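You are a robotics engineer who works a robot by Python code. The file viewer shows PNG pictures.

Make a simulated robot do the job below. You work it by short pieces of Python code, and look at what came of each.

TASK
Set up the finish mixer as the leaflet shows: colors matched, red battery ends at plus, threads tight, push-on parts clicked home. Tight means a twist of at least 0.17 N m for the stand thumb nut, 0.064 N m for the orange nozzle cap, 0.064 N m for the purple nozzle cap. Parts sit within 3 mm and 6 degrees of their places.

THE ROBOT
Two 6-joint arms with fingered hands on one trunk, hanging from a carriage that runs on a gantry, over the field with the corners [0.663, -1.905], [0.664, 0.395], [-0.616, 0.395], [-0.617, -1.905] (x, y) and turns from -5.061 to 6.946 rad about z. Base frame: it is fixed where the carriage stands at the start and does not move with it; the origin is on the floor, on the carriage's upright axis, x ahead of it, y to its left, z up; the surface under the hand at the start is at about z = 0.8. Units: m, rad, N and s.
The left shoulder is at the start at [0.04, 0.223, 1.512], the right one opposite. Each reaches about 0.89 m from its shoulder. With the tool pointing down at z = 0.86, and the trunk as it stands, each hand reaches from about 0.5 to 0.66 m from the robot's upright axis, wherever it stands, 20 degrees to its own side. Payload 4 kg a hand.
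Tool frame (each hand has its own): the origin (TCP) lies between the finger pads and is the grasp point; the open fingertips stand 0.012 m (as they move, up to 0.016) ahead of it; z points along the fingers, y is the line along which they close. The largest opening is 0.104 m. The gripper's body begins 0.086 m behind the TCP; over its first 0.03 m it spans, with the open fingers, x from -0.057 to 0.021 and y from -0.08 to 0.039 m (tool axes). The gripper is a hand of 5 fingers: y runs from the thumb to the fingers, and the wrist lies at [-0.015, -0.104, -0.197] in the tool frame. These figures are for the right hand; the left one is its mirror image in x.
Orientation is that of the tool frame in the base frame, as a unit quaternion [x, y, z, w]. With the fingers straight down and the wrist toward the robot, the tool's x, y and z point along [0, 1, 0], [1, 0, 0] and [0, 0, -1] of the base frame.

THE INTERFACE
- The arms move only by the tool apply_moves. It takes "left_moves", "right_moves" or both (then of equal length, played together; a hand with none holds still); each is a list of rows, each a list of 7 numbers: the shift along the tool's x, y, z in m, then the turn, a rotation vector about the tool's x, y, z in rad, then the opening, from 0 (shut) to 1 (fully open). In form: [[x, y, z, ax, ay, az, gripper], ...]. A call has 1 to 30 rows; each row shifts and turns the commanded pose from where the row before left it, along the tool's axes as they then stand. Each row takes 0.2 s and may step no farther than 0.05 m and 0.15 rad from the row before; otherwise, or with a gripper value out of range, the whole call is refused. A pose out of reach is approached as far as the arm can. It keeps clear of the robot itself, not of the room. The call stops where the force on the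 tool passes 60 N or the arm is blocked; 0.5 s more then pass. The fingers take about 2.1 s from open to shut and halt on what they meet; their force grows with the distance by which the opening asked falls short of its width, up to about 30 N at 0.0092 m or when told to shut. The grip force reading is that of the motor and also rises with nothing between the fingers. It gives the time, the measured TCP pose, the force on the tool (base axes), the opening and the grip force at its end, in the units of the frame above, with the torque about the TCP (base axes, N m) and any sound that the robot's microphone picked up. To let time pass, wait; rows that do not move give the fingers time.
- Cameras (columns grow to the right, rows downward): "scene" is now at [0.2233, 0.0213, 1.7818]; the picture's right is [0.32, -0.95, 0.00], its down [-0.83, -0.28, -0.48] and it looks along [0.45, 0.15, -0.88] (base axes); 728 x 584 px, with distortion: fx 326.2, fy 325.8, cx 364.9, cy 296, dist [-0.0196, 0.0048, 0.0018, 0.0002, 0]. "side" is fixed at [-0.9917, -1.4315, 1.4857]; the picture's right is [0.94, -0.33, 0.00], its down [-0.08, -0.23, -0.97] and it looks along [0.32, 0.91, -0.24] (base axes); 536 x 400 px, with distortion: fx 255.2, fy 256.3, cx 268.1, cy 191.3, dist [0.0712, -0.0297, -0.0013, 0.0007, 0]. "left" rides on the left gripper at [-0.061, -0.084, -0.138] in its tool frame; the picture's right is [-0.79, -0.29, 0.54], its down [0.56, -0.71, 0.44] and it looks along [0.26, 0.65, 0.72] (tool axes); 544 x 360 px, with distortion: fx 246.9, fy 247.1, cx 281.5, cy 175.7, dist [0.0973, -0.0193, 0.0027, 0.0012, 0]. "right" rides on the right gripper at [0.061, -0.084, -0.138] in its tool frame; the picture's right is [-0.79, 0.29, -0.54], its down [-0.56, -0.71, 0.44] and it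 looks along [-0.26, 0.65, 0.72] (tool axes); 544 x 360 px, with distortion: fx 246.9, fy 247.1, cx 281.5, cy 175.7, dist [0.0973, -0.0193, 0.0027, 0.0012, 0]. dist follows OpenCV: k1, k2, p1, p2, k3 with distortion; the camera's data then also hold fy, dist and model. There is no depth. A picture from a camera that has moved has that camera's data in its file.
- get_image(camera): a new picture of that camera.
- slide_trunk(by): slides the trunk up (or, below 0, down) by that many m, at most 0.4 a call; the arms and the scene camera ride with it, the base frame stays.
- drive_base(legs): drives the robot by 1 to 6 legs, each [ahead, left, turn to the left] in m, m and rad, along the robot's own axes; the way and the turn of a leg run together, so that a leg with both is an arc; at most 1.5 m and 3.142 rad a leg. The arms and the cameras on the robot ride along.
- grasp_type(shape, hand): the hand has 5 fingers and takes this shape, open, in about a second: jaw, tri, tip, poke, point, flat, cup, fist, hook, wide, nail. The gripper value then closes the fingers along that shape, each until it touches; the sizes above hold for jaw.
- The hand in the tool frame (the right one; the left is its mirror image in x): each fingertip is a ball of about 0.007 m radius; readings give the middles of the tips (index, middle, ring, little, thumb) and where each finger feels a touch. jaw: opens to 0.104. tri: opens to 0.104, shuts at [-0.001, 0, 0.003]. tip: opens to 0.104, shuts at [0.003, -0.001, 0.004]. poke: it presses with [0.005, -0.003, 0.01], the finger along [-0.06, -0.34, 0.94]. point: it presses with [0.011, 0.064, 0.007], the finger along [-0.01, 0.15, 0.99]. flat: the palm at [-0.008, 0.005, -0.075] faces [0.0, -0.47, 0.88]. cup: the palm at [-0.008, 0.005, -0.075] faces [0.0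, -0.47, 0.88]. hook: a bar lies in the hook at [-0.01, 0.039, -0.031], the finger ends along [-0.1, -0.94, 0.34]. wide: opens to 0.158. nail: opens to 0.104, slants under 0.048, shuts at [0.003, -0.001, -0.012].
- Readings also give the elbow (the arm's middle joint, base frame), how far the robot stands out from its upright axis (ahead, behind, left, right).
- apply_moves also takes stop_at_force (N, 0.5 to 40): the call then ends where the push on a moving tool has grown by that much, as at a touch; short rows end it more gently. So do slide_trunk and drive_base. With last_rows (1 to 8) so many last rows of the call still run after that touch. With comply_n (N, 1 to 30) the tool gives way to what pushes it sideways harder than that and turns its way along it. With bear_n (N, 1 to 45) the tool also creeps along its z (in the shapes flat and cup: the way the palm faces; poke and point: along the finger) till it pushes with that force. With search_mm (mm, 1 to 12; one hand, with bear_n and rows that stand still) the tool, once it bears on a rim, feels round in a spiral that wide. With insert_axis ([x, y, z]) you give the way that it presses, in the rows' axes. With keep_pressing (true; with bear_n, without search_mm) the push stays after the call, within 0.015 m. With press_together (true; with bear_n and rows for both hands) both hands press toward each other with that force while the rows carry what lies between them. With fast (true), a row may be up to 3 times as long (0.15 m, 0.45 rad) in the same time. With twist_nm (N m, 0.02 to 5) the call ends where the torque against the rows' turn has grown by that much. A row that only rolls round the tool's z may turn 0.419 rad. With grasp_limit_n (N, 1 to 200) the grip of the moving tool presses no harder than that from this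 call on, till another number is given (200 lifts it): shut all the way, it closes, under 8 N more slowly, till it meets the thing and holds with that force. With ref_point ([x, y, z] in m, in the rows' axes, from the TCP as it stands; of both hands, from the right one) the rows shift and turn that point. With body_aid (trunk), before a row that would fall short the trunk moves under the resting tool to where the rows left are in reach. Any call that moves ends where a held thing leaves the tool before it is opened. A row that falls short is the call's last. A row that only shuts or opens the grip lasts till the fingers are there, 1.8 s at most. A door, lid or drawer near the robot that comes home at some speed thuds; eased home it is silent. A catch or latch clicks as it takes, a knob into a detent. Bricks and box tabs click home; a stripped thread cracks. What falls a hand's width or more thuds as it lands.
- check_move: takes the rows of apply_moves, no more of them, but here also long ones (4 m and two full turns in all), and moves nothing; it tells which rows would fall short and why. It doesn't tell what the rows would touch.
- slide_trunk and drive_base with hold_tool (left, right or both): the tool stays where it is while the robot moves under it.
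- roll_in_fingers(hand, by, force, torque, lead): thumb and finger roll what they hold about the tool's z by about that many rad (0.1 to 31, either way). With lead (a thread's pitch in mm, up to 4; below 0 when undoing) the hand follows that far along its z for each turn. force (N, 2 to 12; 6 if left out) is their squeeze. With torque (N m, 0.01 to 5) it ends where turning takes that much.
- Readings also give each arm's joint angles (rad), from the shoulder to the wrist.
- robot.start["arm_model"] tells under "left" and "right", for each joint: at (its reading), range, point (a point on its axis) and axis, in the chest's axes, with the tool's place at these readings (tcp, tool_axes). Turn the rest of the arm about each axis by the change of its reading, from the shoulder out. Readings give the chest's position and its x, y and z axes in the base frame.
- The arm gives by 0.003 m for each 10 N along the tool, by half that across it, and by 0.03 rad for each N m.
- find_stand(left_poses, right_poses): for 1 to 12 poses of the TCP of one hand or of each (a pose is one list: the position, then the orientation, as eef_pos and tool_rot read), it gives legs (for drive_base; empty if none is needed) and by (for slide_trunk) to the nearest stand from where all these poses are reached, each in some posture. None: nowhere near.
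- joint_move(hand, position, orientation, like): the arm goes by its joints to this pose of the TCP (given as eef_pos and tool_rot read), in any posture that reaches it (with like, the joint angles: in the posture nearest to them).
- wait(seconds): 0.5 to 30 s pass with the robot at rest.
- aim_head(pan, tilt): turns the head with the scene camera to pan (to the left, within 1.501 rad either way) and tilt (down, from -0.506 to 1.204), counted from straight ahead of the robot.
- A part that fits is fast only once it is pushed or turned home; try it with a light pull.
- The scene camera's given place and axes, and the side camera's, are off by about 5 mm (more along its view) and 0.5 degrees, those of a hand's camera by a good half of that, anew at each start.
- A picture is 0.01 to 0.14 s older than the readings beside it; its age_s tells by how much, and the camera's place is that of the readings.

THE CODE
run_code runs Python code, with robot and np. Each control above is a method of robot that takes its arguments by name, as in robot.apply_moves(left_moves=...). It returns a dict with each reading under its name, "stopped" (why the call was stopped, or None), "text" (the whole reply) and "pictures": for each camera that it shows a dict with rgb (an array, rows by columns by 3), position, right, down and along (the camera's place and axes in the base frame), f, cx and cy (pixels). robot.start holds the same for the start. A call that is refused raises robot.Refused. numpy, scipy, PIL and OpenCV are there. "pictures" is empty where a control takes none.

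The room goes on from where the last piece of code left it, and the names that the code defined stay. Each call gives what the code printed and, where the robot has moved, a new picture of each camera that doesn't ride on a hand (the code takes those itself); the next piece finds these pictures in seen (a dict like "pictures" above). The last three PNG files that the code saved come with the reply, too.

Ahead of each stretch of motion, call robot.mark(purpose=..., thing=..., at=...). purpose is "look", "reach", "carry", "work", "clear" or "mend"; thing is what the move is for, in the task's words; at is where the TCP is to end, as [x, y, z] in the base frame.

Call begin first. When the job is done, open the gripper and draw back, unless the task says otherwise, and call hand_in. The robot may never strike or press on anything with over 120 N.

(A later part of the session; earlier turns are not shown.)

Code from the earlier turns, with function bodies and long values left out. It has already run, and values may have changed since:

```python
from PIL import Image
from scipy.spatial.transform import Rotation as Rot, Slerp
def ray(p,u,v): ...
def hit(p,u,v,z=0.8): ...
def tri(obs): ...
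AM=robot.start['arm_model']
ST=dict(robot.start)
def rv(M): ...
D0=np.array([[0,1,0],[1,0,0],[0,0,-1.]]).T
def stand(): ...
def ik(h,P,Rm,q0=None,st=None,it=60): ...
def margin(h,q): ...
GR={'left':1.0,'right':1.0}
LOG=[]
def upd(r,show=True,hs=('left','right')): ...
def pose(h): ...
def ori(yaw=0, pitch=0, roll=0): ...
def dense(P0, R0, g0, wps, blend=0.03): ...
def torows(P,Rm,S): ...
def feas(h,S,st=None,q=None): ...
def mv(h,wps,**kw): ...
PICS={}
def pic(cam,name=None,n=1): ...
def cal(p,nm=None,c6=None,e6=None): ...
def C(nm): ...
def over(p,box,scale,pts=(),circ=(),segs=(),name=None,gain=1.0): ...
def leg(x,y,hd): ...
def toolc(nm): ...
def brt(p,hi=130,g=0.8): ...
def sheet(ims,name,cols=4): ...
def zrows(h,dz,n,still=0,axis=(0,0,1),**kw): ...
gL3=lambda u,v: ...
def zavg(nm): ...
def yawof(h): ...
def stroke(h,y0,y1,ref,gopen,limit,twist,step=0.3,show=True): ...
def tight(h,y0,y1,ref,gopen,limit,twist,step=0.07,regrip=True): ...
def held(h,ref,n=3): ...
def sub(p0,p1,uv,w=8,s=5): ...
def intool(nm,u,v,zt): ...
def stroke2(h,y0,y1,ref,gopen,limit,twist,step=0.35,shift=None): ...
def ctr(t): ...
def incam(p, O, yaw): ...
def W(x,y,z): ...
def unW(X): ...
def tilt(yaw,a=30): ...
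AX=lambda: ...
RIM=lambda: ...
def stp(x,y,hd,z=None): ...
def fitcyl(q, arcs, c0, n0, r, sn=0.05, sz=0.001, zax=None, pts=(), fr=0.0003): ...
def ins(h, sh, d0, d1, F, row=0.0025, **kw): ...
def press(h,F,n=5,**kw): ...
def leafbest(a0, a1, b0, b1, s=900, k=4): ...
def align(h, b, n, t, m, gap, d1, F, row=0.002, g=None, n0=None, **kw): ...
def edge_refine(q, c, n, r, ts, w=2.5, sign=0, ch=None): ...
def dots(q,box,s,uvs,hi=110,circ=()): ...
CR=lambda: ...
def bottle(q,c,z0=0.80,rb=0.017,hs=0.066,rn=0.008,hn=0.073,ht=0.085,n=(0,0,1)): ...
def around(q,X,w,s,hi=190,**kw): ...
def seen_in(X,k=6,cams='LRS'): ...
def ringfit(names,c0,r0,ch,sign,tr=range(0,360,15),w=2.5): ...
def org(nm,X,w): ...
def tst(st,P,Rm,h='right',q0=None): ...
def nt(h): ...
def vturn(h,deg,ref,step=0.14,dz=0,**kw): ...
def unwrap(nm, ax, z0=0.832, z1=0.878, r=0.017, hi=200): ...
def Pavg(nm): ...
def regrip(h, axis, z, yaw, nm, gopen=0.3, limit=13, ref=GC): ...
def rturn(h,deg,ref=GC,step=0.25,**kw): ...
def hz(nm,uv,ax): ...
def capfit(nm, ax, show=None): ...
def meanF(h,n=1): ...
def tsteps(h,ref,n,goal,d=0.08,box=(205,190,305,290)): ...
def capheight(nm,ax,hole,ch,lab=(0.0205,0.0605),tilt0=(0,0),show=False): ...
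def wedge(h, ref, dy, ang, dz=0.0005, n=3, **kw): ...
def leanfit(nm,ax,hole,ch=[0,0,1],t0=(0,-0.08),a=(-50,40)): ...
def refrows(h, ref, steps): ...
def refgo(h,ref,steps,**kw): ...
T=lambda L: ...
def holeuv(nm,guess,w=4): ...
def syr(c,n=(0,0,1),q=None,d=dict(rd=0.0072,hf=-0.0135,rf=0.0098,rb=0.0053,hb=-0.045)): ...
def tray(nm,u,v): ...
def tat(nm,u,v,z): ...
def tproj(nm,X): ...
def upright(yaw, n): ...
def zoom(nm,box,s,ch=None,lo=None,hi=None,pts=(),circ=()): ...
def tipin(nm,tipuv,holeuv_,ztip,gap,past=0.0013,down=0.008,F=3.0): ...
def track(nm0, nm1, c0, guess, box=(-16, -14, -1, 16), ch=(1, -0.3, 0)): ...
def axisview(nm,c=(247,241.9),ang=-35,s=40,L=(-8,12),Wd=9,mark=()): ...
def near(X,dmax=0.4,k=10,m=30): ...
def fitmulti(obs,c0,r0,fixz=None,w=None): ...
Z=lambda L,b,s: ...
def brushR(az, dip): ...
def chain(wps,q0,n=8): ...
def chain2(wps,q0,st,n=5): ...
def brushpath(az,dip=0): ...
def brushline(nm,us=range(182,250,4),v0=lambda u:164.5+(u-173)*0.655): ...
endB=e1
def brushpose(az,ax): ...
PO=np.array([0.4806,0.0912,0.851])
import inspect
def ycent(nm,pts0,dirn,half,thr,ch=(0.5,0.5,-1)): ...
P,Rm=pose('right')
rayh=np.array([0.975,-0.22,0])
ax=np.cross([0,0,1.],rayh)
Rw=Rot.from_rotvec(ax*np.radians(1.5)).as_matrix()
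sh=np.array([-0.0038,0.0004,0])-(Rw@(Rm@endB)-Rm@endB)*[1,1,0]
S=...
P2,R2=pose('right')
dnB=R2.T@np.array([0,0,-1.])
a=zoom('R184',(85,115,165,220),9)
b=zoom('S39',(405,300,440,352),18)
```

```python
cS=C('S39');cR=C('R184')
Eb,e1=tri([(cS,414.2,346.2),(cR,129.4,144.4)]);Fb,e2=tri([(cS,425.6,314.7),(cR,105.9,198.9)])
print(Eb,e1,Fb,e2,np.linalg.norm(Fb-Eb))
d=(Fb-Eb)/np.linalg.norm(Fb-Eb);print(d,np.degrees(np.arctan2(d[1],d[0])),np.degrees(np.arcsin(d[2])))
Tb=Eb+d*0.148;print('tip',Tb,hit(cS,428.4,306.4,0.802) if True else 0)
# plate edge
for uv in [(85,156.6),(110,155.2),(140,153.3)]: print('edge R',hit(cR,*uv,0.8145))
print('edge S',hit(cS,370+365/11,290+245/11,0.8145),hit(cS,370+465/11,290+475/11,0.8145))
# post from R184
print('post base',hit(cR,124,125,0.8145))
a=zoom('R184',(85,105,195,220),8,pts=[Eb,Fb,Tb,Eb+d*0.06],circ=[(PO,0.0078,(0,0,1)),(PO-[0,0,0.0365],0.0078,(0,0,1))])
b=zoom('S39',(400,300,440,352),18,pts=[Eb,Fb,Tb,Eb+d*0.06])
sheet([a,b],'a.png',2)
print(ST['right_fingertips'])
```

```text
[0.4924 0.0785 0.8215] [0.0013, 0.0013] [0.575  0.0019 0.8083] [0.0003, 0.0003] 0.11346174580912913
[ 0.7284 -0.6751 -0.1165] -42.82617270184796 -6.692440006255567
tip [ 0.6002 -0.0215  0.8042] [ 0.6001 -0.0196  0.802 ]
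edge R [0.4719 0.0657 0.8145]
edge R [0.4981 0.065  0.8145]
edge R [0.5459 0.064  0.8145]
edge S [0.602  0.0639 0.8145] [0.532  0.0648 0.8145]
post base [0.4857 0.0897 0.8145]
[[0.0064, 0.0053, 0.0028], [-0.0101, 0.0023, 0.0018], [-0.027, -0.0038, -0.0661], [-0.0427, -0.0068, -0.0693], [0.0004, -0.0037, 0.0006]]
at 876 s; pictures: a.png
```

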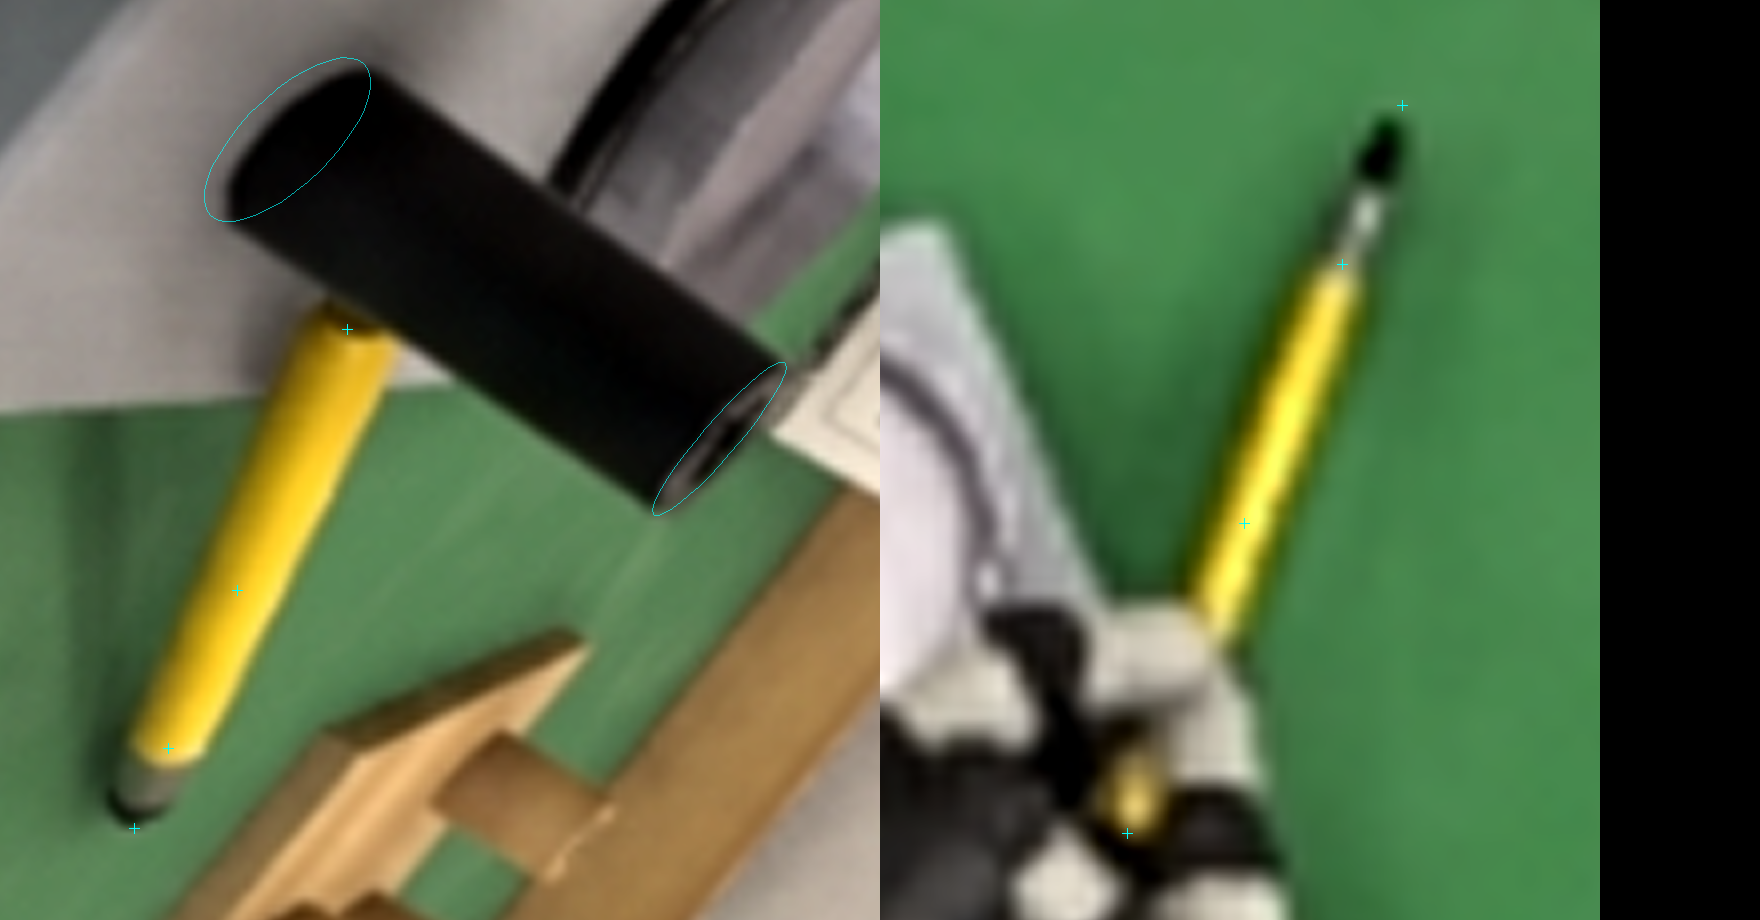

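```python
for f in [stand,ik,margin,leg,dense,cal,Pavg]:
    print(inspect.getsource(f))
print(stand(),{k:ST[k] for k in ST if 'trunk' in k or 'chest' in k or 'head' in k or 'elbow' in k})
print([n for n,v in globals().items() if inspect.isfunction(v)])
```

```text
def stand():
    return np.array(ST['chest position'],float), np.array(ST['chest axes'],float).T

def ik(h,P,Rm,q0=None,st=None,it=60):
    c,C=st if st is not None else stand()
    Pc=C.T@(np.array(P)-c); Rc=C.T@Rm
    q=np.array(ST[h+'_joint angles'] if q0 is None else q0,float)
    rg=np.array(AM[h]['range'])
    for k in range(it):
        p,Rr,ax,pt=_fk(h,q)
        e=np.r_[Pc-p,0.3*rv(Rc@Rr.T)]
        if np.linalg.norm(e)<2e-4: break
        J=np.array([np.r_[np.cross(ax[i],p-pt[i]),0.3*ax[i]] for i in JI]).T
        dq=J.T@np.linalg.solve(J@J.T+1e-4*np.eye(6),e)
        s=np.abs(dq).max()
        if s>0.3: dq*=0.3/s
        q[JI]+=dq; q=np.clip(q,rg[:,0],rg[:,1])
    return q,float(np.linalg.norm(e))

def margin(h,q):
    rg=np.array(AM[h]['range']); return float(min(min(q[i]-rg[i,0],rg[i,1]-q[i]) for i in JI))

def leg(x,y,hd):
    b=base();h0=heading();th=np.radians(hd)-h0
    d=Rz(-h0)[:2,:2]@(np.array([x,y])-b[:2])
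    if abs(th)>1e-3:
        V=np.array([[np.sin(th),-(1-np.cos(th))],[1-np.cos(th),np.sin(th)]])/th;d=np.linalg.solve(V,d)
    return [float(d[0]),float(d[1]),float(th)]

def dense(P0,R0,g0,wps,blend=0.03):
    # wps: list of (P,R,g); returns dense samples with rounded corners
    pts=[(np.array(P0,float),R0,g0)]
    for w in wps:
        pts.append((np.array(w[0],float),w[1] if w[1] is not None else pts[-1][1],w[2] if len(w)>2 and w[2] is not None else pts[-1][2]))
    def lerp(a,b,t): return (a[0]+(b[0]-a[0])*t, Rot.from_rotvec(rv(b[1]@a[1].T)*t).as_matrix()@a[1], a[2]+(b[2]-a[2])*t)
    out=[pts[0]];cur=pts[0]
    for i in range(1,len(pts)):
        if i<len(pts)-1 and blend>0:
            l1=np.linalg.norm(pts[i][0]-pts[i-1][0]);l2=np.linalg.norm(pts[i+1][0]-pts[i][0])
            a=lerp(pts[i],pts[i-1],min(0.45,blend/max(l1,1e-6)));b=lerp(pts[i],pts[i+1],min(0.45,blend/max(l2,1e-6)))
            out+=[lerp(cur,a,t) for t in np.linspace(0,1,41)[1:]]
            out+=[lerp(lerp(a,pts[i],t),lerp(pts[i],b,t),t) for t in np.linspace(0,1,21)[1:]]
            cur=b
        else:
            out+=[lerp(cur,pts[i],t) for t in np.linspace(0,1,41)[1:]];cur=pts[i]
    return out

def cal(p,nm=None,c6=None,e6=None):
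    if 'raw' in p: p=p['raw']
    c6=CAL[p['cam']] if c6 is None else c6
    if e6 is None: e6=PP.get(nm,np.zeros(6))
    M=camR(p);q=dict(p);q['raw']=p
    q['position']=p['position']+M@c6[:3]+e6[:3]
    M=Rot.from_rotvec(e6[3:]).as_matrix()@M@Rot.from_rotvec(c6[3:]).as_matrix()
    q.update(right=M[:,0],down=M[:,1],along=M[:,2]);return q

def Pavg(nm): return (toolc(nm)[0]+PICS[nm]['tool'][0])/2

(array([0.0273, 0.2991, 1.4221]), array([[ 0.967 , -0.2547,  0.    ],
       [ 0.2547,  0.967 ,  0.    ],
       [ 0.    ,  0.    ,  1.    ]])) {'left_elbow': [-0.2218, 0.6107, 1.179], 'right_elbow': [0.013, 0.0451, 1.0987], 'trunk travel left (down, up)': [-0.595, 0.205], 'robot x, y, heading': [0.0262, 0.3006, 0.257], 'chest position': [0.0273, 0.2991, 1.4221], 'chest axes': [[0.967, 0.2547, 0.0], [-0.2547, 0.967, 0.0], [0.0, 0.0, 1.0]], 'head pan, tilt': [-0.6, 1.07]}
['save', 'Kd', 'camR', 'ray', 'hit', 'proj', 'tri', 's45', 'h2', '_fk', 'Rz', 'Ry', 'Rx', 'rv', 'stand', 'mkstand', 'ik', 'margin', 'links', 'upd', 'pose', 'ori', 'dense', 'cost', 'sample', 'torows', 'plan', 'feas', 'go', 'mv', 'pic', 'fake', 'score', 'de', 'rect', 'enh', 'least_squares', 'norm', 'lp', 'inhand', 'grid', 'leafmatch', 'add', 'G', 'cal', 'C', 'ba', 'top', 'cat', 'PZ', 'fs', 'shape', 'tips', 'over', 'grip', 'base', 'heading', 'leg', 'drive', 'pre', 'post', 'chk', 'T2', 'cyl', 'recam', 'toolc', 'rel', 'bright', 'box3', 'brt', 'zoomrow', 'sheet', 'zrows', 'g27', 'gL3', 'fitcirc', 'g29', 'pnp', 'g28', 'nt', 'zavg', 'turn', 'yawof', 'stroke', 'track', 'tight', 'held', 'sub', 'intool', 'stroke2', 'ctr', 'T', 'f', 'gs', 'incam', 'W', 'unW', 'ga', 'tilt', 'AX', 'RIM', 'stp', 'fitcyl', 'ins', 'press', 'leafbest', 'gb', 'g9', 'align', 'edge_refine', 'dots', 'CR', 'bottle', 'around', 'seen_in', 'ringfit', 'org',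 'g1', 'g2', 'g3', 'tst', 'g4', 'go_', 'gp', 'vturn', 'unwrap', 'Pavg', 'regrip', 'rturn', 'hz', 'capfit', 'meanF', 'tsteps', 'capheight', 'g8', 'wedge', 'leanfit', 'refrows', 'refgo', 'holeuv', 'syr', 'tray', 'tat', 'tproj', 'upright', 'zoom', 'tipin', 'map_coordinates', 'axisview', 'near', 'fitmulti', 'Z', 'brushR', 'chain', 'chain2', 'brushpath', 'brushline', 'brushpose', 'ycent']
at 876 s; pictures: none, as the robot has not moved
```

```python
print(np.array(AM['right']['range']))
c0,C0=stand()
Eb=np.array([0.4920,0.0775,0.821]);Tb=np.array([0.6001,-0.0200,0.8015]);dB=(Tb-Eb)/np.linalg.norm(Tb-Eb)
xg=-dB;yg=np.cross([0,0,-1.],xg);yg/=np.linalg.norm(yg);Rg=np.stack([xg,yg,np.cross(xg,yg)],1)
Pg=Eb+dB*0.067-Rg[:,2]*0.0015
print(dB,Pg,Rg)
def path_ok(st,az,q0=None):
    P,Rm=pose('right')
    Rf=brushR(az,0);Pf=PO-Rf@np.array([0.067,0,0.0015])
    D=dense(P,Rm,0,[(P+[0,0,0.03],Rm,0),(Pg+[0,0,0.1],Rg,0),(Pg,Rg,0)],0.0)[::5]
    f1=feas('right',D,st)
    D=dense(Pg,Rg,0,[(Pg+[0,0,0.05],Rg,0),(Pf+[0,0,0.02],Rf,0),(Pf-[0,0,0.037],Rf,0)],0.0)[::5]
    f2=feas('right',D,st,q=f1['q'])
    return f1,f2
for dz in [0,-0.1,-0.2]:
    for az in [-44,-25,-10,5]:
        f1,f2=path_ok((c0+[0,0,dz],C0),az);print(dz,az,f1['err'],f1['marg'],f1['sing'],'|',f2)
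```

```text
[[-1.1519  2.9671]
 [-0.4014  2.5656]
 [ 0.      0.    ]
 [ 0.0349  2.5133]
 [-2.8623  2.8623]
 [-2.0071  2.0071]
 [-3.002   3.002 ]]
[ 0.736  -0.6638 -0.1328] [0.5415 0.0329 0.8136] [[-0.736   0.6698 -0.0986]
 [ 0.6638  0.7426  0.0889]
 [ 0.1328  0.     -0.9911]]
0 -44 0.0002 0.35 0.33 | {'err': 0.0002, 'marg': 0.33, 'sing': np.float64(0.31), 'dq': np.float64(0.93), 'q': array([-0.35,  0.07,  0.  ,  1.24, -2.53, -0.75,  1.17])}
0 -25 0.0002 0.35 0.33 | {'err': 0.0216, 'marg': 0.36, 'sing': np.float64(0.09), 'dq': np.float64(0.77), 'q': array([-0.42, -0.04,  0.  ,  1.41,  0.06,  0.58, -1.65])}
0 -10 0.0002 0.35 0.33 | {'err': 0.0925, 'marg': 0.22, 'sing': np.float64(0.03), 'dq': np.float64(0.74), 'q': array([-0.54,  0.26,  0.  ,  1.93,  1.59, -0.06, -2.78])}
0 5 0.0002 0.35 0.33 | {'err': 0.302, 'marg': 0.0, 'sing': np.float64(0.19), 'dq': np.float64(1.36), 'q': array([-0.43,  0.5 ,  0.  ,  1.45,  2.8 , -0.75, -3.  ])}
-0.1 -44 0.0001 0.17 0.32 | {'err': 0.0001, 'marg': 0.25, 'sing': np.float64(0.35), 'dq': np.float64(0.85), 'q': array([-0.49,  0.06,  0.  ,  1.66, -2.29, -0.55,  0.86])}
-0.1 -25 0.0001 0.17 0.32 | {'err': 0.0126, 'marg': 0.29, 'sing': np.float64(0.11), 'dq': np.float64(0.37), 'q': array([-0.57, -0.05,  0.  ,  1.86,  0.07,  0.28, -1.68])}
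-0.1 -10 0.0001 0.17 0.32 | {'err': 0.0352, 'marg': 0.14, 'sing': np.float64(0.03), 'dq': np.float64(1.04), 'q': array([-0.65,  0.38,  0.  ,  2.14,  1.6 ,  0.03, -2.86])}
-0.1 5 0.0001 0.17 0.32 | {'err': 0.0681, 'marg': 0.0, 'sing': np.float64(0.0), 'dq': np.float64(0.66), 'q': array([-0.62,  0.65,  0.  ,  2.13,  2.08, -0.06, -3.  ])}
-0.2 -44 0.0594 0.0 0.18 | {'err': 0.0662, 'marg': 0.0, 'sing': np.float64(0.01), 'dq': np.float64(0.36), 'q': array([-0.56, -0.4 ,  0.  ,  2.18, -0.1 ,  0.05, -1.9 ])}
-0.2 -25 0.0594 0.0 0.18 | {'err': 0.0002, 'marg': 0.02, 'sing': np.float64(0.02), 'dq': np.float64(0.37), 'q': array([-0.64, -0.08,  0.  ,  2.24,  0.1 , -0.02, -1.73])}
-0.2 -10 0.0594 0.0 0.18 | {'err': 0.0014, 'marg': 0.07, 'sing': np.float64(0.01), 'dq': np.float64(0.51), 'q': array([-0.69,  0.24,  0.  ,  2.11, -0.31,  0.18, -1.08])}
-0.2 5 0.0594 0.0 0.18 | {'err': 0.0239, 'marg': 0.19, 'sing': np.float64(0.02), 'dq': np.float64(0.82), 'q': array([-0.72,  0.53,  0.  ,  2.03, -0.27,  0.39, -0.92])}
at 876 s; pictures: none, as the robot has not moved
```

```python
pic('left','L300',2);Image.fromarray(PICS['L300']['rgb']).resize((1088,720)).save('a.png')
PL,RL=pose('left');print(PL,np.round(np.degrees(rv(RL@D0.T))),ST['left_joint angles'],ST['left_fingertips'])
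camL=np.array([-0.061,-0.084,-0.138]);ML=np.array([[-0.79,-0.29,0.54],[0.56,-0.71,0.44],[0.26,0.65,0.72]])
handpts=np.array([[x,y,z] for x in(-0.024,0.058) for y in(-0.06,0.04) for z in(-0.129,-0.06)]+[[0,0,0.011],[0.01,0.03,0.01],[0,-0.03,0.01],list(camL),[0.015,-0.104,-0.197]])
Rf=brushR(-44,0);Pf=PO+[0,0,0.005]-Rf@np.array([0.067,0,0.0015])
rp=handpts*[-1,1,1];rpts=Pf+rp@Rf.T
obs=np.vstack([rpts,[[0.5737,0.3784,0.972],[0.5735,0.3285,0.972],[0.507,0.236,0.925],[0.537,0.236,0.915],[0.477,0.236,0.915],[0.507,0.206,0.915],[0.507,0.266,0.915],Pf+[0,0,0.08]]])
rng=np.random.default_rng(1);res=[]
for k in range(60000):
    a=rng.uniform(55,110);el=rng.uniform(25,42);r=rng.uniform(0.22,0.38)
    Cc=PO+r*np.array([np.cos(np.radians(a))*np.cos(np.radians(el)),np.sin(np.radians(a))*np.cos(np.radians(el)),np.sin(np.radians(el))])
    y,p,ro=rng.uniform(-100,20),rng.uniform(0,80),rng.uniform(-50,50);R=ori(y,p,ro)
    w=ML@R.T@(PO-Cc)
    if w[2]<=0: continue
    u,v=281+247*w[0]/w[2],176+247*w[1]/w[2]
    if not(345<u<500 and 50<v<310): continue
    T=Cc-R@camL;H=T+handpts@R.T
    cl=np.min(np.linalg.norm(H[:,None]-obs[None],axis=2))
    if cl<0.075 or H[:,2].min()<0.99 or H[:,0].max()>0.68: continue
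    q,e=ik('left',T,R,it=25)
    if e>1e-3 or margin('left',q)<0.2 or abs(q[5])<0.25 or q[3]<0.3: continue
    res.append((r/np.sin(np.radians(167-a))+0.1*np.linalg.norm(rv(R@RL.T))/3,a,el,r,y,p,ro,u,v,cl,*T))
res=np.array(sorted(res));print(len(res));print(np.round(res[:14],3))
```

```text
[0.2313 0.7501 0.9611] [  7. -27.  36.] [-0.791, 0.431, 0.0, 1.976, -1.077, -0.496, 1.66] [[-0.0074, 0.0198, 0.0044], [0.0098, 0.0199, 0.0038], [0.0265, -0.0069, -0.0545], [0.0426, -0.0106, -0.0618], [0.0001, -0.0214, 0.0034]]
0
[]
at 876 s; pictures: a.png
```

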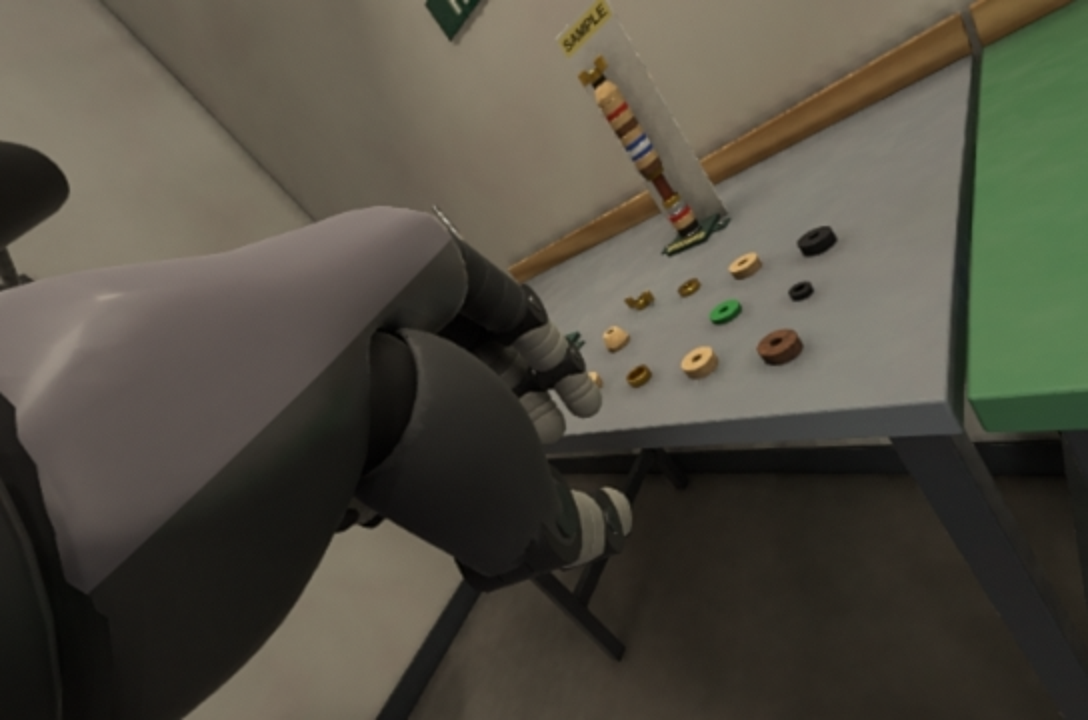

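```python
def search(N,st=None,seed=1):
    rng=np.random.default_rng(seed);res=[];cnt=np.zeros(5,int)
    for k in range(N):
        a=rng.uniform(55,120);el=rng.uniform(22,45);r=rng.uniform(0.22,0.45)
        Cc=PO+r*np.array([np.cos(np.radians(a))*np.cos(np.radians(el)),np.sin(np.radians(a))*np.cos(np.radians(el)),np.sin(np.radians(el))])
        y,p,ro=rng.uniform(-120,20),rng.uniform(0,100),rng.uniform(-70,70);R=ori(y,p,ro)
        w=ML@R.T@(PO-Cc)
        if w[2]<=0: continue
        u,v=281+247*w[0]/w[2],176+247*w[1]/w[2]
        if not(335<u<505 and 40<v<320): continue
        cnt[0]+=1
        T=Cc-R@camL;H=T+handpts@R.T
        cl=np.min(np.linalg.norm(H[:,None]-obs[None],axis=2))
        if cl<0.07 or H[:,2].min()<0.95 or H[:,0].max()>0.68: continue
        cnt[1]+=1
        q,e=ik('left',T,R,st=st,it=30)
        if e>1e-3: continue
        cnt[2]+=1
        if margin('left',q)<0.12 or abs(q[5])<0.2 or q[3]<0.3: continue
        res.append((r/np.sin(np.radians(167-a))+0.1*np.linalg.norm(rv(R@RL.T))/3,a,el,r,y,p,ro,u,v,cl,*T,*q))
    print(cnt,len(res));return np.array(sorted(res))
np.set_printoptions(linewidth=200)
res=search(30000);print(np.round(res[:14],2));print(np.array(AM['left']['range']))
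```

```text
[2474  278  113    0    0] 37
[[   0.51   79.53   35.67    0.43 -113.1    27.35   36.27  477.09  124.      0.11    0.62    0.29    1.08    0.8    -0.27    0.      0.52   -2.04    1.41    0.81]
 [   0.52  104.63   29.12    0.4   -88.73   47.55   13.62  425.24  253.2     0.07    0.49    0.28    1.03    0.26   -0.26    0.      1.1    -1.89    1.48    1.22]
 [   0.52  110.71   26.21    0.38  -70.27   51.76   12.93  478.66  226.83    0.08    0.49    0.31    1.01    0.08   -0.26    0.      1.23   -1.76    1.22    1.18]
 [   0.53  108.54   28.81    0.4   -71.48   41.96    6.17  421.52  211.05    0.08    0.49    0.3     1.      0.15   -0.25    0.      1.25   -1.98    1.31    1.37]
 [   0.53  103.21   26.88    0.42  -46.3    58.25  -22.26  488.72  307.88    0.07    0.52    0.34    1.03    0.27   -0.18    0.      0.98   -1.54    1.32    1.42]
 [   0.53  114.62   27.38    0.38  -34.59   46.37  -24.65  435.87  256.14    0.07    0.48    0.3     0.98    0.02   -0.27    0.      1.22   -1.77    1.11    1.54]
 [   0.53   90.71   37.95    0.45  -97.09   32.02   13.33  422.86  207.54    0.07    0.55    0.3     1.07    0.58   -0.27    0.      0.94   -2.14    1.58    1.32]
 [   0.54   94.88   34.35    0.44 -106.14   23.26   53.27  500.02   74.59    0.11    0.57    0.33    1.1     0.32   -0.27    0.      1.35   -2.06    1.37    0.87]
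 [   0.54  111.28   24.53    0.39  -84.03   59.2     8.19  413.5   307.66    0.07    0.45    0.28    1.02    0.16   -0.27    0.      1.07   -1.71    1.52    1.16]
 [   0.54  107.15   30.79    0.42  -41.66   47.    -15.2   498.44  252.84    0.07    0.51    0.34    1.03    0.12   -0.2     0.      1.29   -1.8     1.13    1.63]
 [   0.54  101.91   31.88    0.43  -89.51   34.98   13.7   399.28  205.71    0.08    0.5     0.31    1.03    0.31   -0.24    0.      1.21   -2.09    1.52    1.33]
 [   0.54  101.06   26.7     0.44  -49.96   45.34  -35.21  374.99  272.35    0.07    0.49    0.33    1.      0.37   -0.16    0.      0.82   -1.73    1.49    1.62]
 [   0.54   94.96   30.34    0.45 -105.49   52.9    18.68  450.93  294.3     0.1     0.51    0.31    1.08    0.51   -0.21    0.      0.83   -1.76    1.7     1.16]
 [   0.54  109.38   30.28    0.4   -82.2    36.98   11.    388.6   214.49    0.09    0.47    0.29    1.01    0.15   -0.28    0.      1.32   -2.1     1.44    1.35]]
[[-1.1519  2.9671]
 [-0.4014  2.5656]
 [ 0.      0.    ]
 [ 0.0349  2.5133]
 [-2.8623  2.8623]
 [-2.0071  2.0071]
 [-3.002   3.002 ]]
at 876 s; pictures: none, as the robot has not moved
```

```python
P,Rm=pose('right')
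Rmid=Rot.from_rotvec(rv(Rg@Rm.T)*0.65).as_matrix()@Rm
Ph=Pg-Rg[:,2]*0.035
wp=[(Pg+[-0.022,0.022,0.105],Rmid,0.12),(Ph+[0,0,0.02],Rg,0.18),(Ph,Rg,0.18)]
ok=mv('right',wp,blend=0.02,dry=True)
if ok:
    robot.mark(purpose='mend',thing='brush',at=[float(x) for x in Pg])
    mv('right',wp,blend=0.02)
    pic('right','R185',4);pic('scene','S40',4)
    c=C('R185')
    over(brt(c,200,0.9),(100,60,400,330),4,pts=[Eb,Eb+dB*0.067,Eb+dB*0.113,Tb],circ=[(PO,0.0078,(0,0,1))]).save('a.png')
    zoom('S40',(380,290,460,370),10,pts=[Eb,Tb]).save('b.png')
    print(ST['right_fingertips'])
```

```text
right 16 rows {'err': 0.0001, 'marg': 0.36, 'sing': np.float64(0.31), 'dq': np.float64(0.55), 'q': array([-0.01,  0.54,  0.  ,  1.48,  1.07, -1.06, -0.75])}
t 879.4 stopped: None | right joints allow a turn about the tool's z of: [3.491, -1.222]
  right P [0.5455 0.0282 0.8477] rot [ 7.1  3.6 47.6] F [0.8, 0.7, 0.1] T [0.07, -0.03, 0.01] gap 0.019 grip 0.0
[[0.0072, 0.0157, 0.0041], [-0.0102, 0.0153, 0.0045], [-0.0257, -0.0069, -0.0546], [-0.0415, -0.0097, -0.0625], [0.0003, -0.0173, 0.0032]]
at 879 s; pictures: scene, side, a.png, b.png
```

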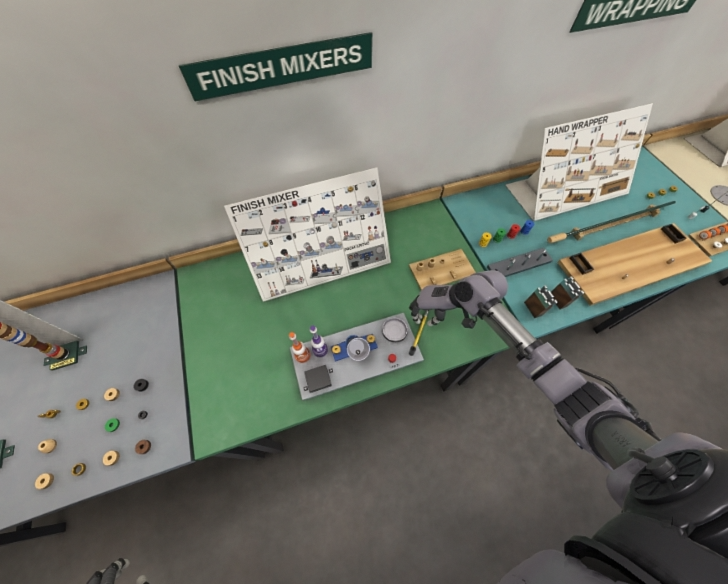

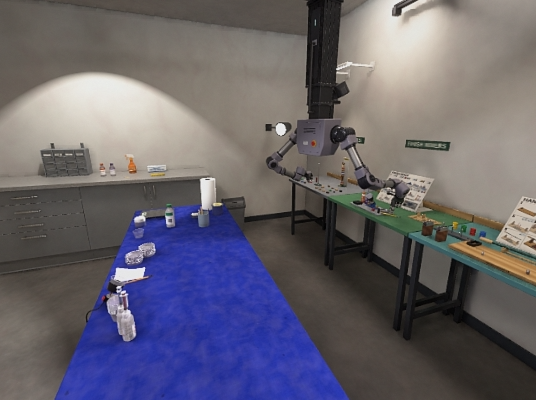

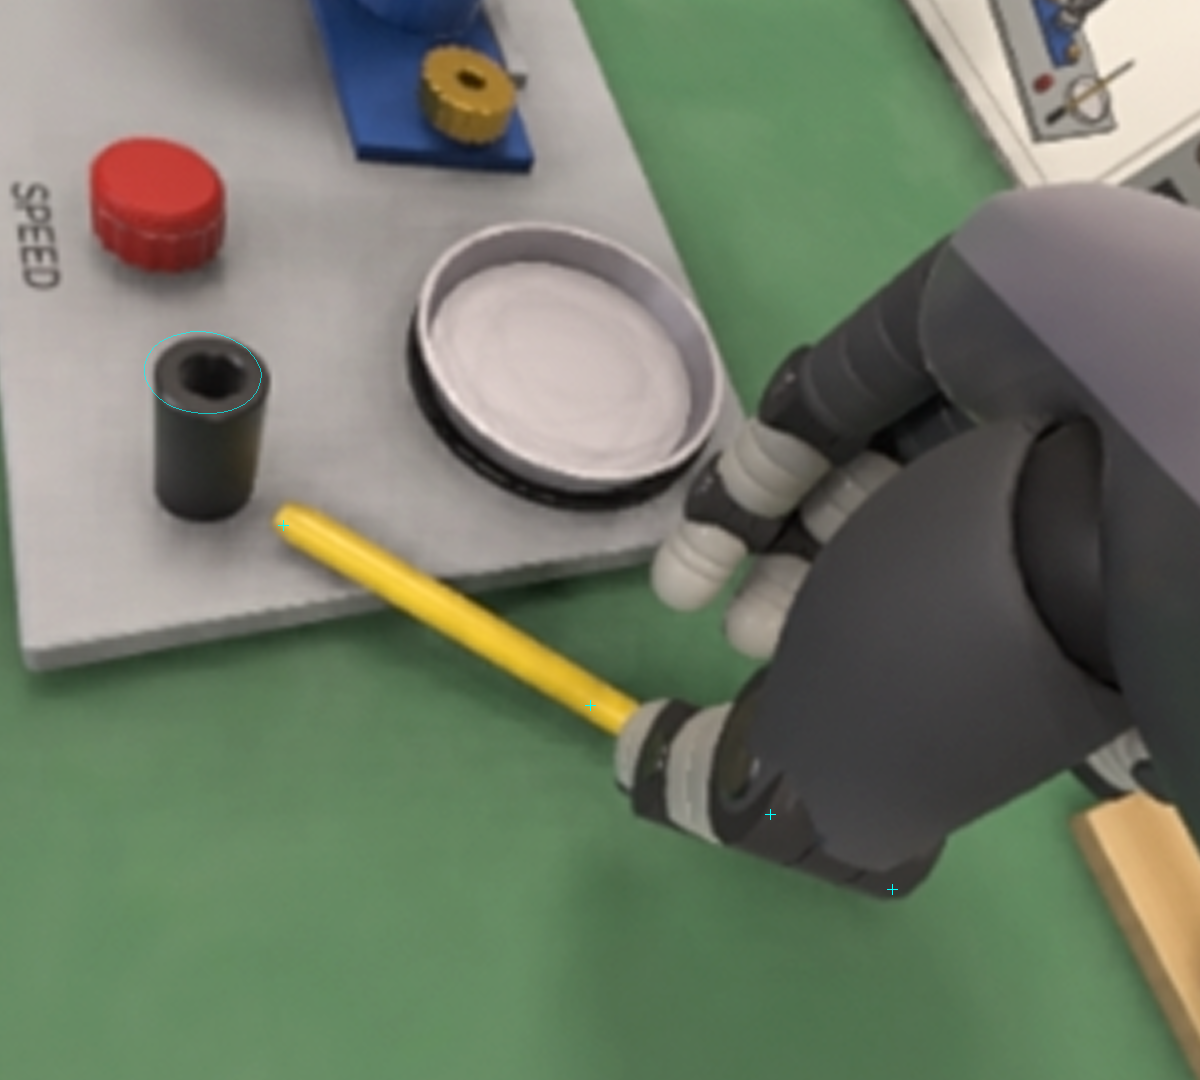

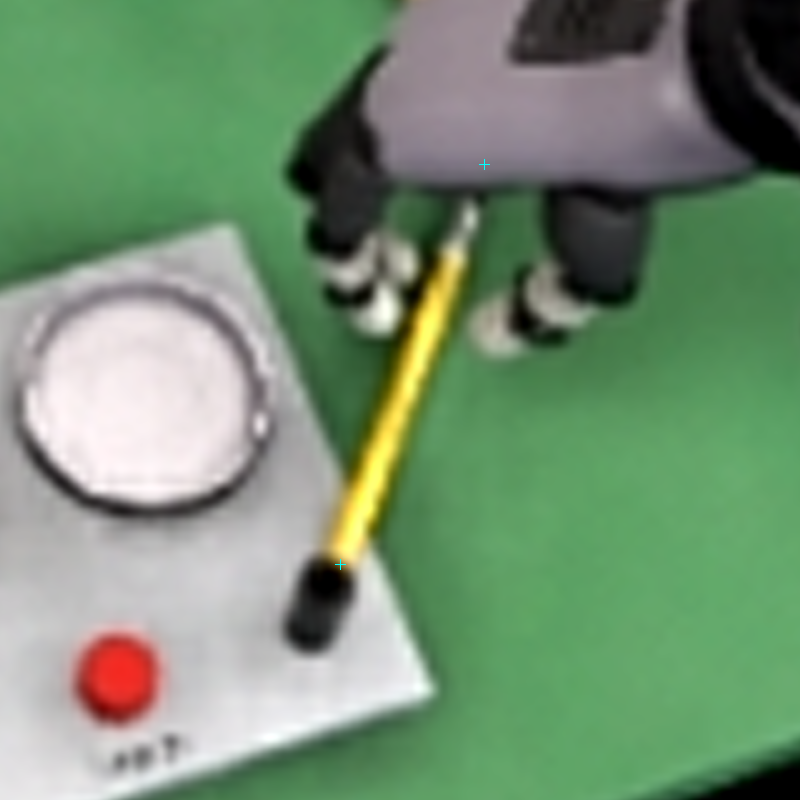

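```python
c=C('R185')
a=zoom('R185',(160,175,270,250),12,pts=[Eb,Eb+dB*0.03,Eb+dB*0.067]);a.save('a.png')
def line_pts(nm,p0,p1,n,half,ch=(1,0,-1),thr=60):
    p0,p1=np.array(p0,float),np.array(p1,float);d=p1-p0
    return np.array([q for q,w in ycent(nm,[p0+d*t for t in np.linspace(0,1,n)],d,half,thr,ch)])
Q=line_pts('R185',(178,193),(250,235),6,9,ch=(1,0.2,-1.2),thr=70);print(Q)
nrm=np.array([-dB[0]*dB[2],-dB[1]*dB[2],1-dB[2]**2]);nrm/=np.linalg.norm(nrm)
def onplane(c,u,v):
    o,w=ray(c,u,v);return o+w*((Eb-o)@nrm)/(w@nrm)
X=np.array([onplane(c,*q) for q in Q]);print(X);print('side',(X-Eb)@Rg[:,1],'s',(X-Eb)@dB)
print('end',onplane(c,170.3,188.3),'post',hit(c,100+211/4,60+376/4,0.851))
cS=C('S40');QS=line_pts('S40',(415.5,343),(424.5,318),6,3,ch=(1,0,-1),thr=40)
XS=np.array([onplane(cS,*q) for q in QS]);print('scene side',(XS-Eb)@Rg[:,1],'s',(XS-Eb)@dB)
print(toolc('R185'),PICS['R185']['tool'],Ph)
print('tri end',tri([(c,170.3,188.3),(C('R184'),129.4,144.4)]))
```

```text
[[178.0068 192.9883]
 [192.4261 201.3552]
 [206.7646 209.8607]
 [221.08   218.4057]
 [235.423  226.9035]
 [249.6815 235.546 ]]
[[0.4965 0.0757 0.8204]
 [0.5052 0.0679 0.8188]
 [0.5141 0.0597 0.8172]
 [0.5235 0.0511 0.8155]
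 [0.5332 0.0424 0.8137]
 [0.5433 0.0332 0.8119]]
side [0.0017 0.0017 0.0016 0.0015 0.0015 0.0014] s [0.0046 0.0164 0.0286 0.0414 0.0546 0.0684]
end [0.492  0.08   0.8212] post [0.4814 0.0904 0.851 ]
scene side [ 0.0003  0.0001  0.0001 -0.0001 -0.0001 -0.0003] s [0.0118 0.0291 0.0468 0.0648 0.0833 0.1021]
(array([0.5471, 0.0278, 0.8483]), array([[-0.7335,  0.6716, -0.105 ],
       [ 0.6664,  0.7409,  0.0835],
       [ 0.1338, -0.0087, -0.991 ]])) (array([0.5455, 0.0282, 0.8477]), array([[-0.7328,  0.6724, -0.104 ],
       [ 0.667 ,  0.7402,  0.0851],
       [ 0.1342, -0.007 , -0.9909]])) [0.5449 0.0298 0.8483]
tri end (array([0.492 , 0.0799, 0.8214]), [0.0, 0.0])
at 879 s; pictures: a.png
```

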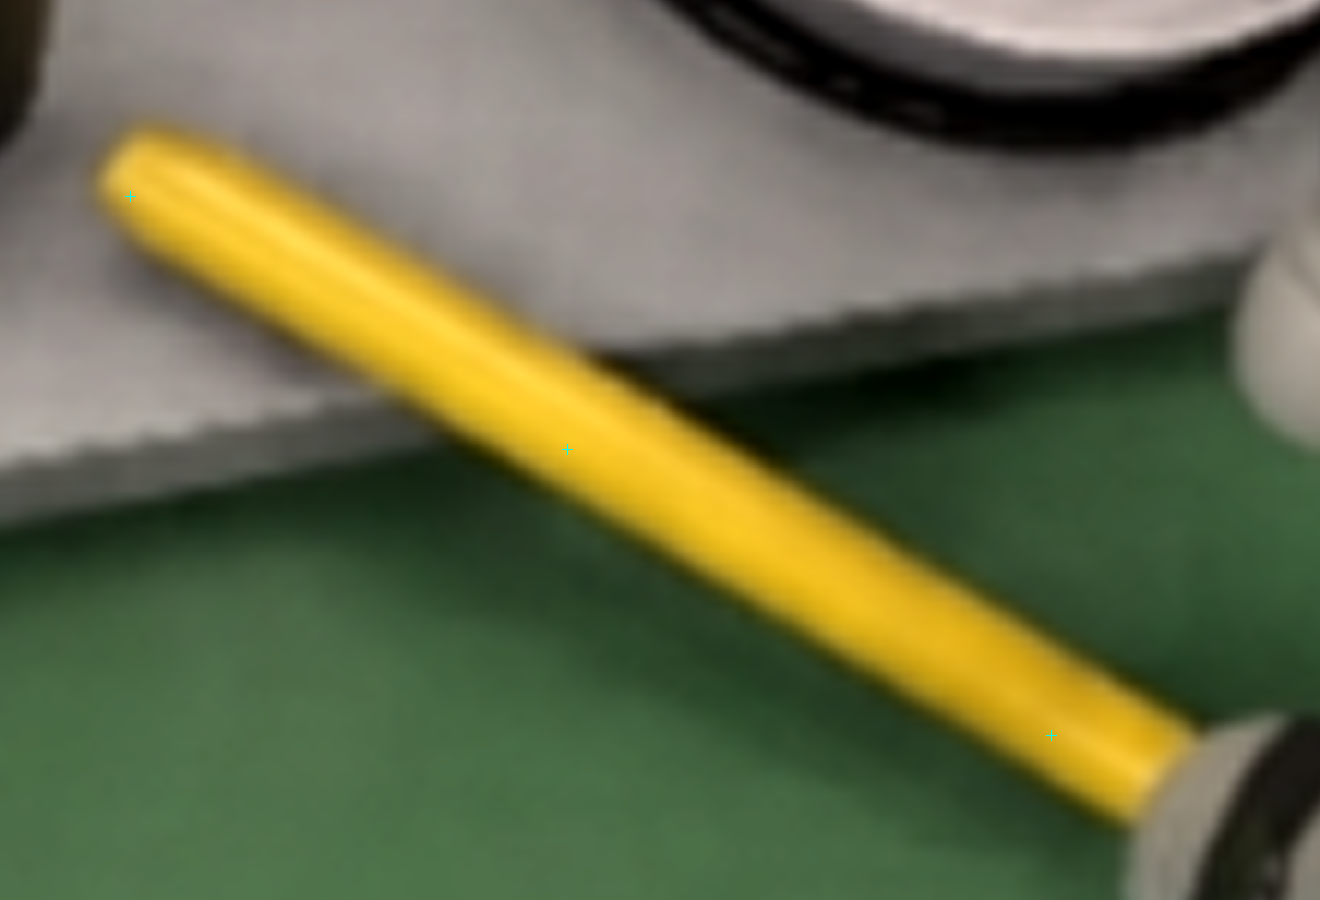

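```python
Pc,Rc=toolc('R185');P,Rm=pose('right')
Bp=Eb+dB*0.067+Rg[:,1]*0.0015+[0,0,0.0004]
dt=Rc.T@(Bp-Pc)-np.array([0,-0.001,0.0016]);print(dt,'target',Pc+Rc@dt)
robot.mark(purpose='mend',thing='brush',at=[float(x) for x in Pc+Rc@dt])
g=GR['right']
rows=[[*map(float,dt*[0.5,0.5,0.35]),0,0,0,g],[*map(float,dt*[0.5,0.5,0.35]),0,0,0,g],[0,0,float(dt[2]*0.2),0,0,0,g],[0,0,float(dt[2]*0.1),0,0,0,g]]
upd(robot.apply_moves(right_moves=rows,stop_at_force=4),hs=('right',))
pic('right','R186',4);print(toolc('R186')[0])
Pc,Rc=toolc('R186')
over(brt(C('R186'),200,0.9),(130,100,330,280),6,pts=[Pc+Rc@np.array([x,-0.001,0.0016]) for x in (0.067,0.05,0.03,0.015,0)]).save('a.png')
```

```text
[0.0029 0.0027 0.0349] target [0.5432 0.0347 0.8141]
t 881.3 stopped: None | right joints allow a turn about the tool's z of: [3.316, -1.047]
  right P [0.5416 0.036  0.8135] rot [ 6.8  3.7 47.8] F [0.4, -0.3, 0.2] T [-0.03, 0.06, 0.03] gap 0.019 grip 0.1
[0.5426 0.0347 0.8155]
at 881 s; pictures: scene, side, a.png
```

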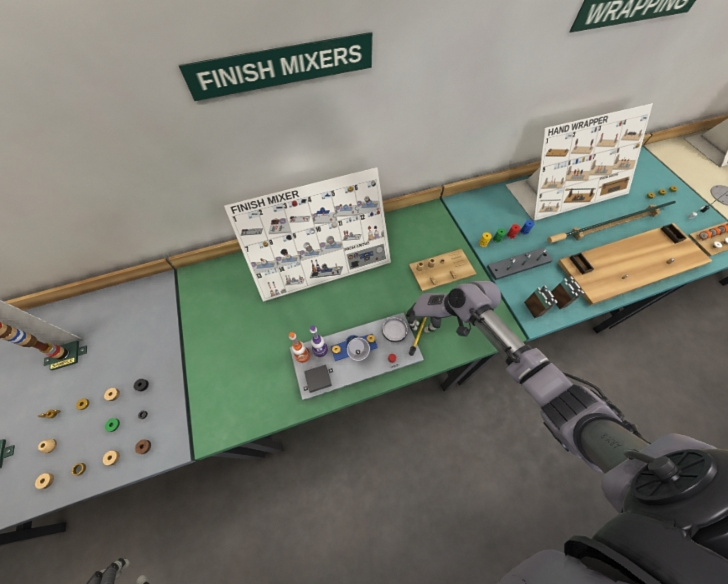

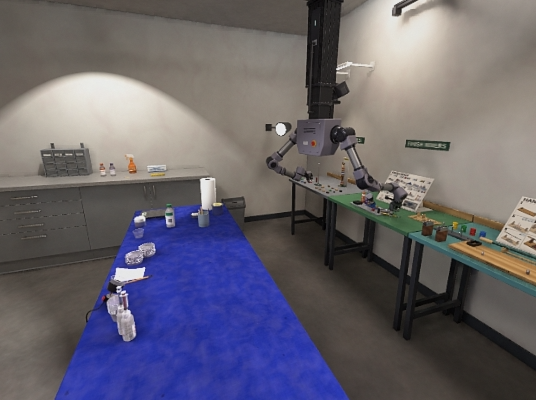

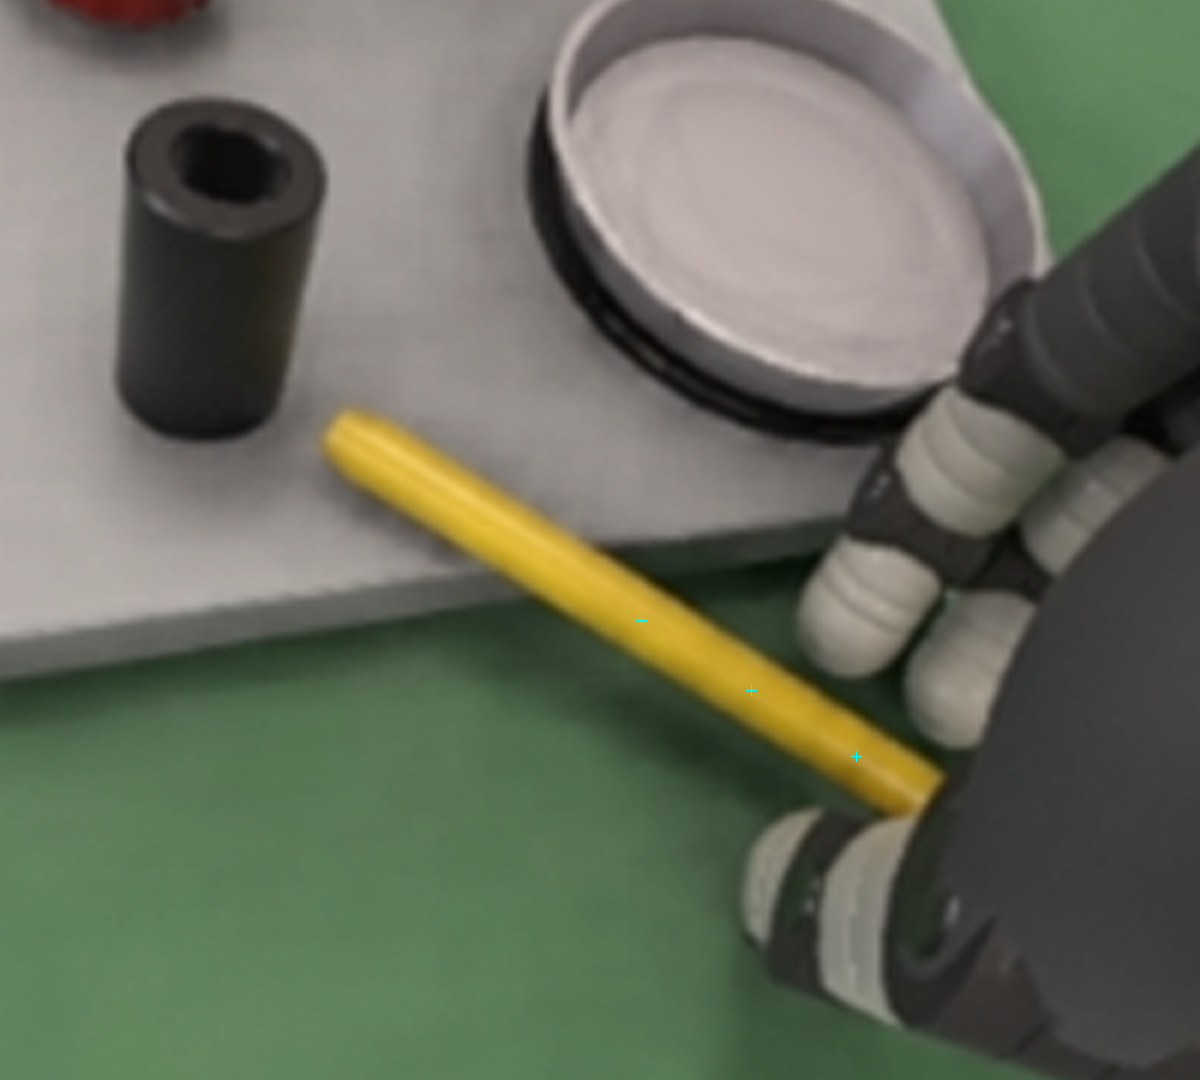

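```python
robot.mark(purpose='mend',thing='brush',at=[0.542,0.035,0.8135])
upd(robot.apply_moves(right_moves=[[0,0,0.0008,0,0,0,0.14],[0,0,0,0,0,0,0.0]],grasp_limit_n=6),hs=('right',));GR['right']=0.0
print(ST['right_fingertips'])
pic('right','R187',4)
Pc,Rc=toolc('R187')
over(brt(C('R187'),200,0.9),(130,100,330,280),6,pts=[Pc+Rc@np.array([x,-0.001,0.0016]) for x in (0.067,0.05,0.03,0.015,0)]).save('a.png')
```

```text
t 882.9 stopped: None | right joints allow a turn about the tool's z of: [3.316, -1.047]
  right P [0.5409 0.0348 0.8144] rot [ 6.8  3.7 47.8] F [0.7, 0.2, -0.3] T [0.0, 0.0, 0.03] gap 0.0034 grip 6.2
    right_touch: [[0.0068, 0.0019, 0.0021], [-0.0101, 0.0019, 0.0031], -, -, [-0.0001, -0.0052, 0.0028]]
[[0.0056, 0.0069, 0.0039], [-0.0094, 0.0073, 0.0038], [-0.0259, -0.0072, -0.0561], [-0.0423, -0.0105, -0.0627], [-0.0005, -0.0102, 0.0027]]
at 883 s; pictures: scene, side, a.png
```

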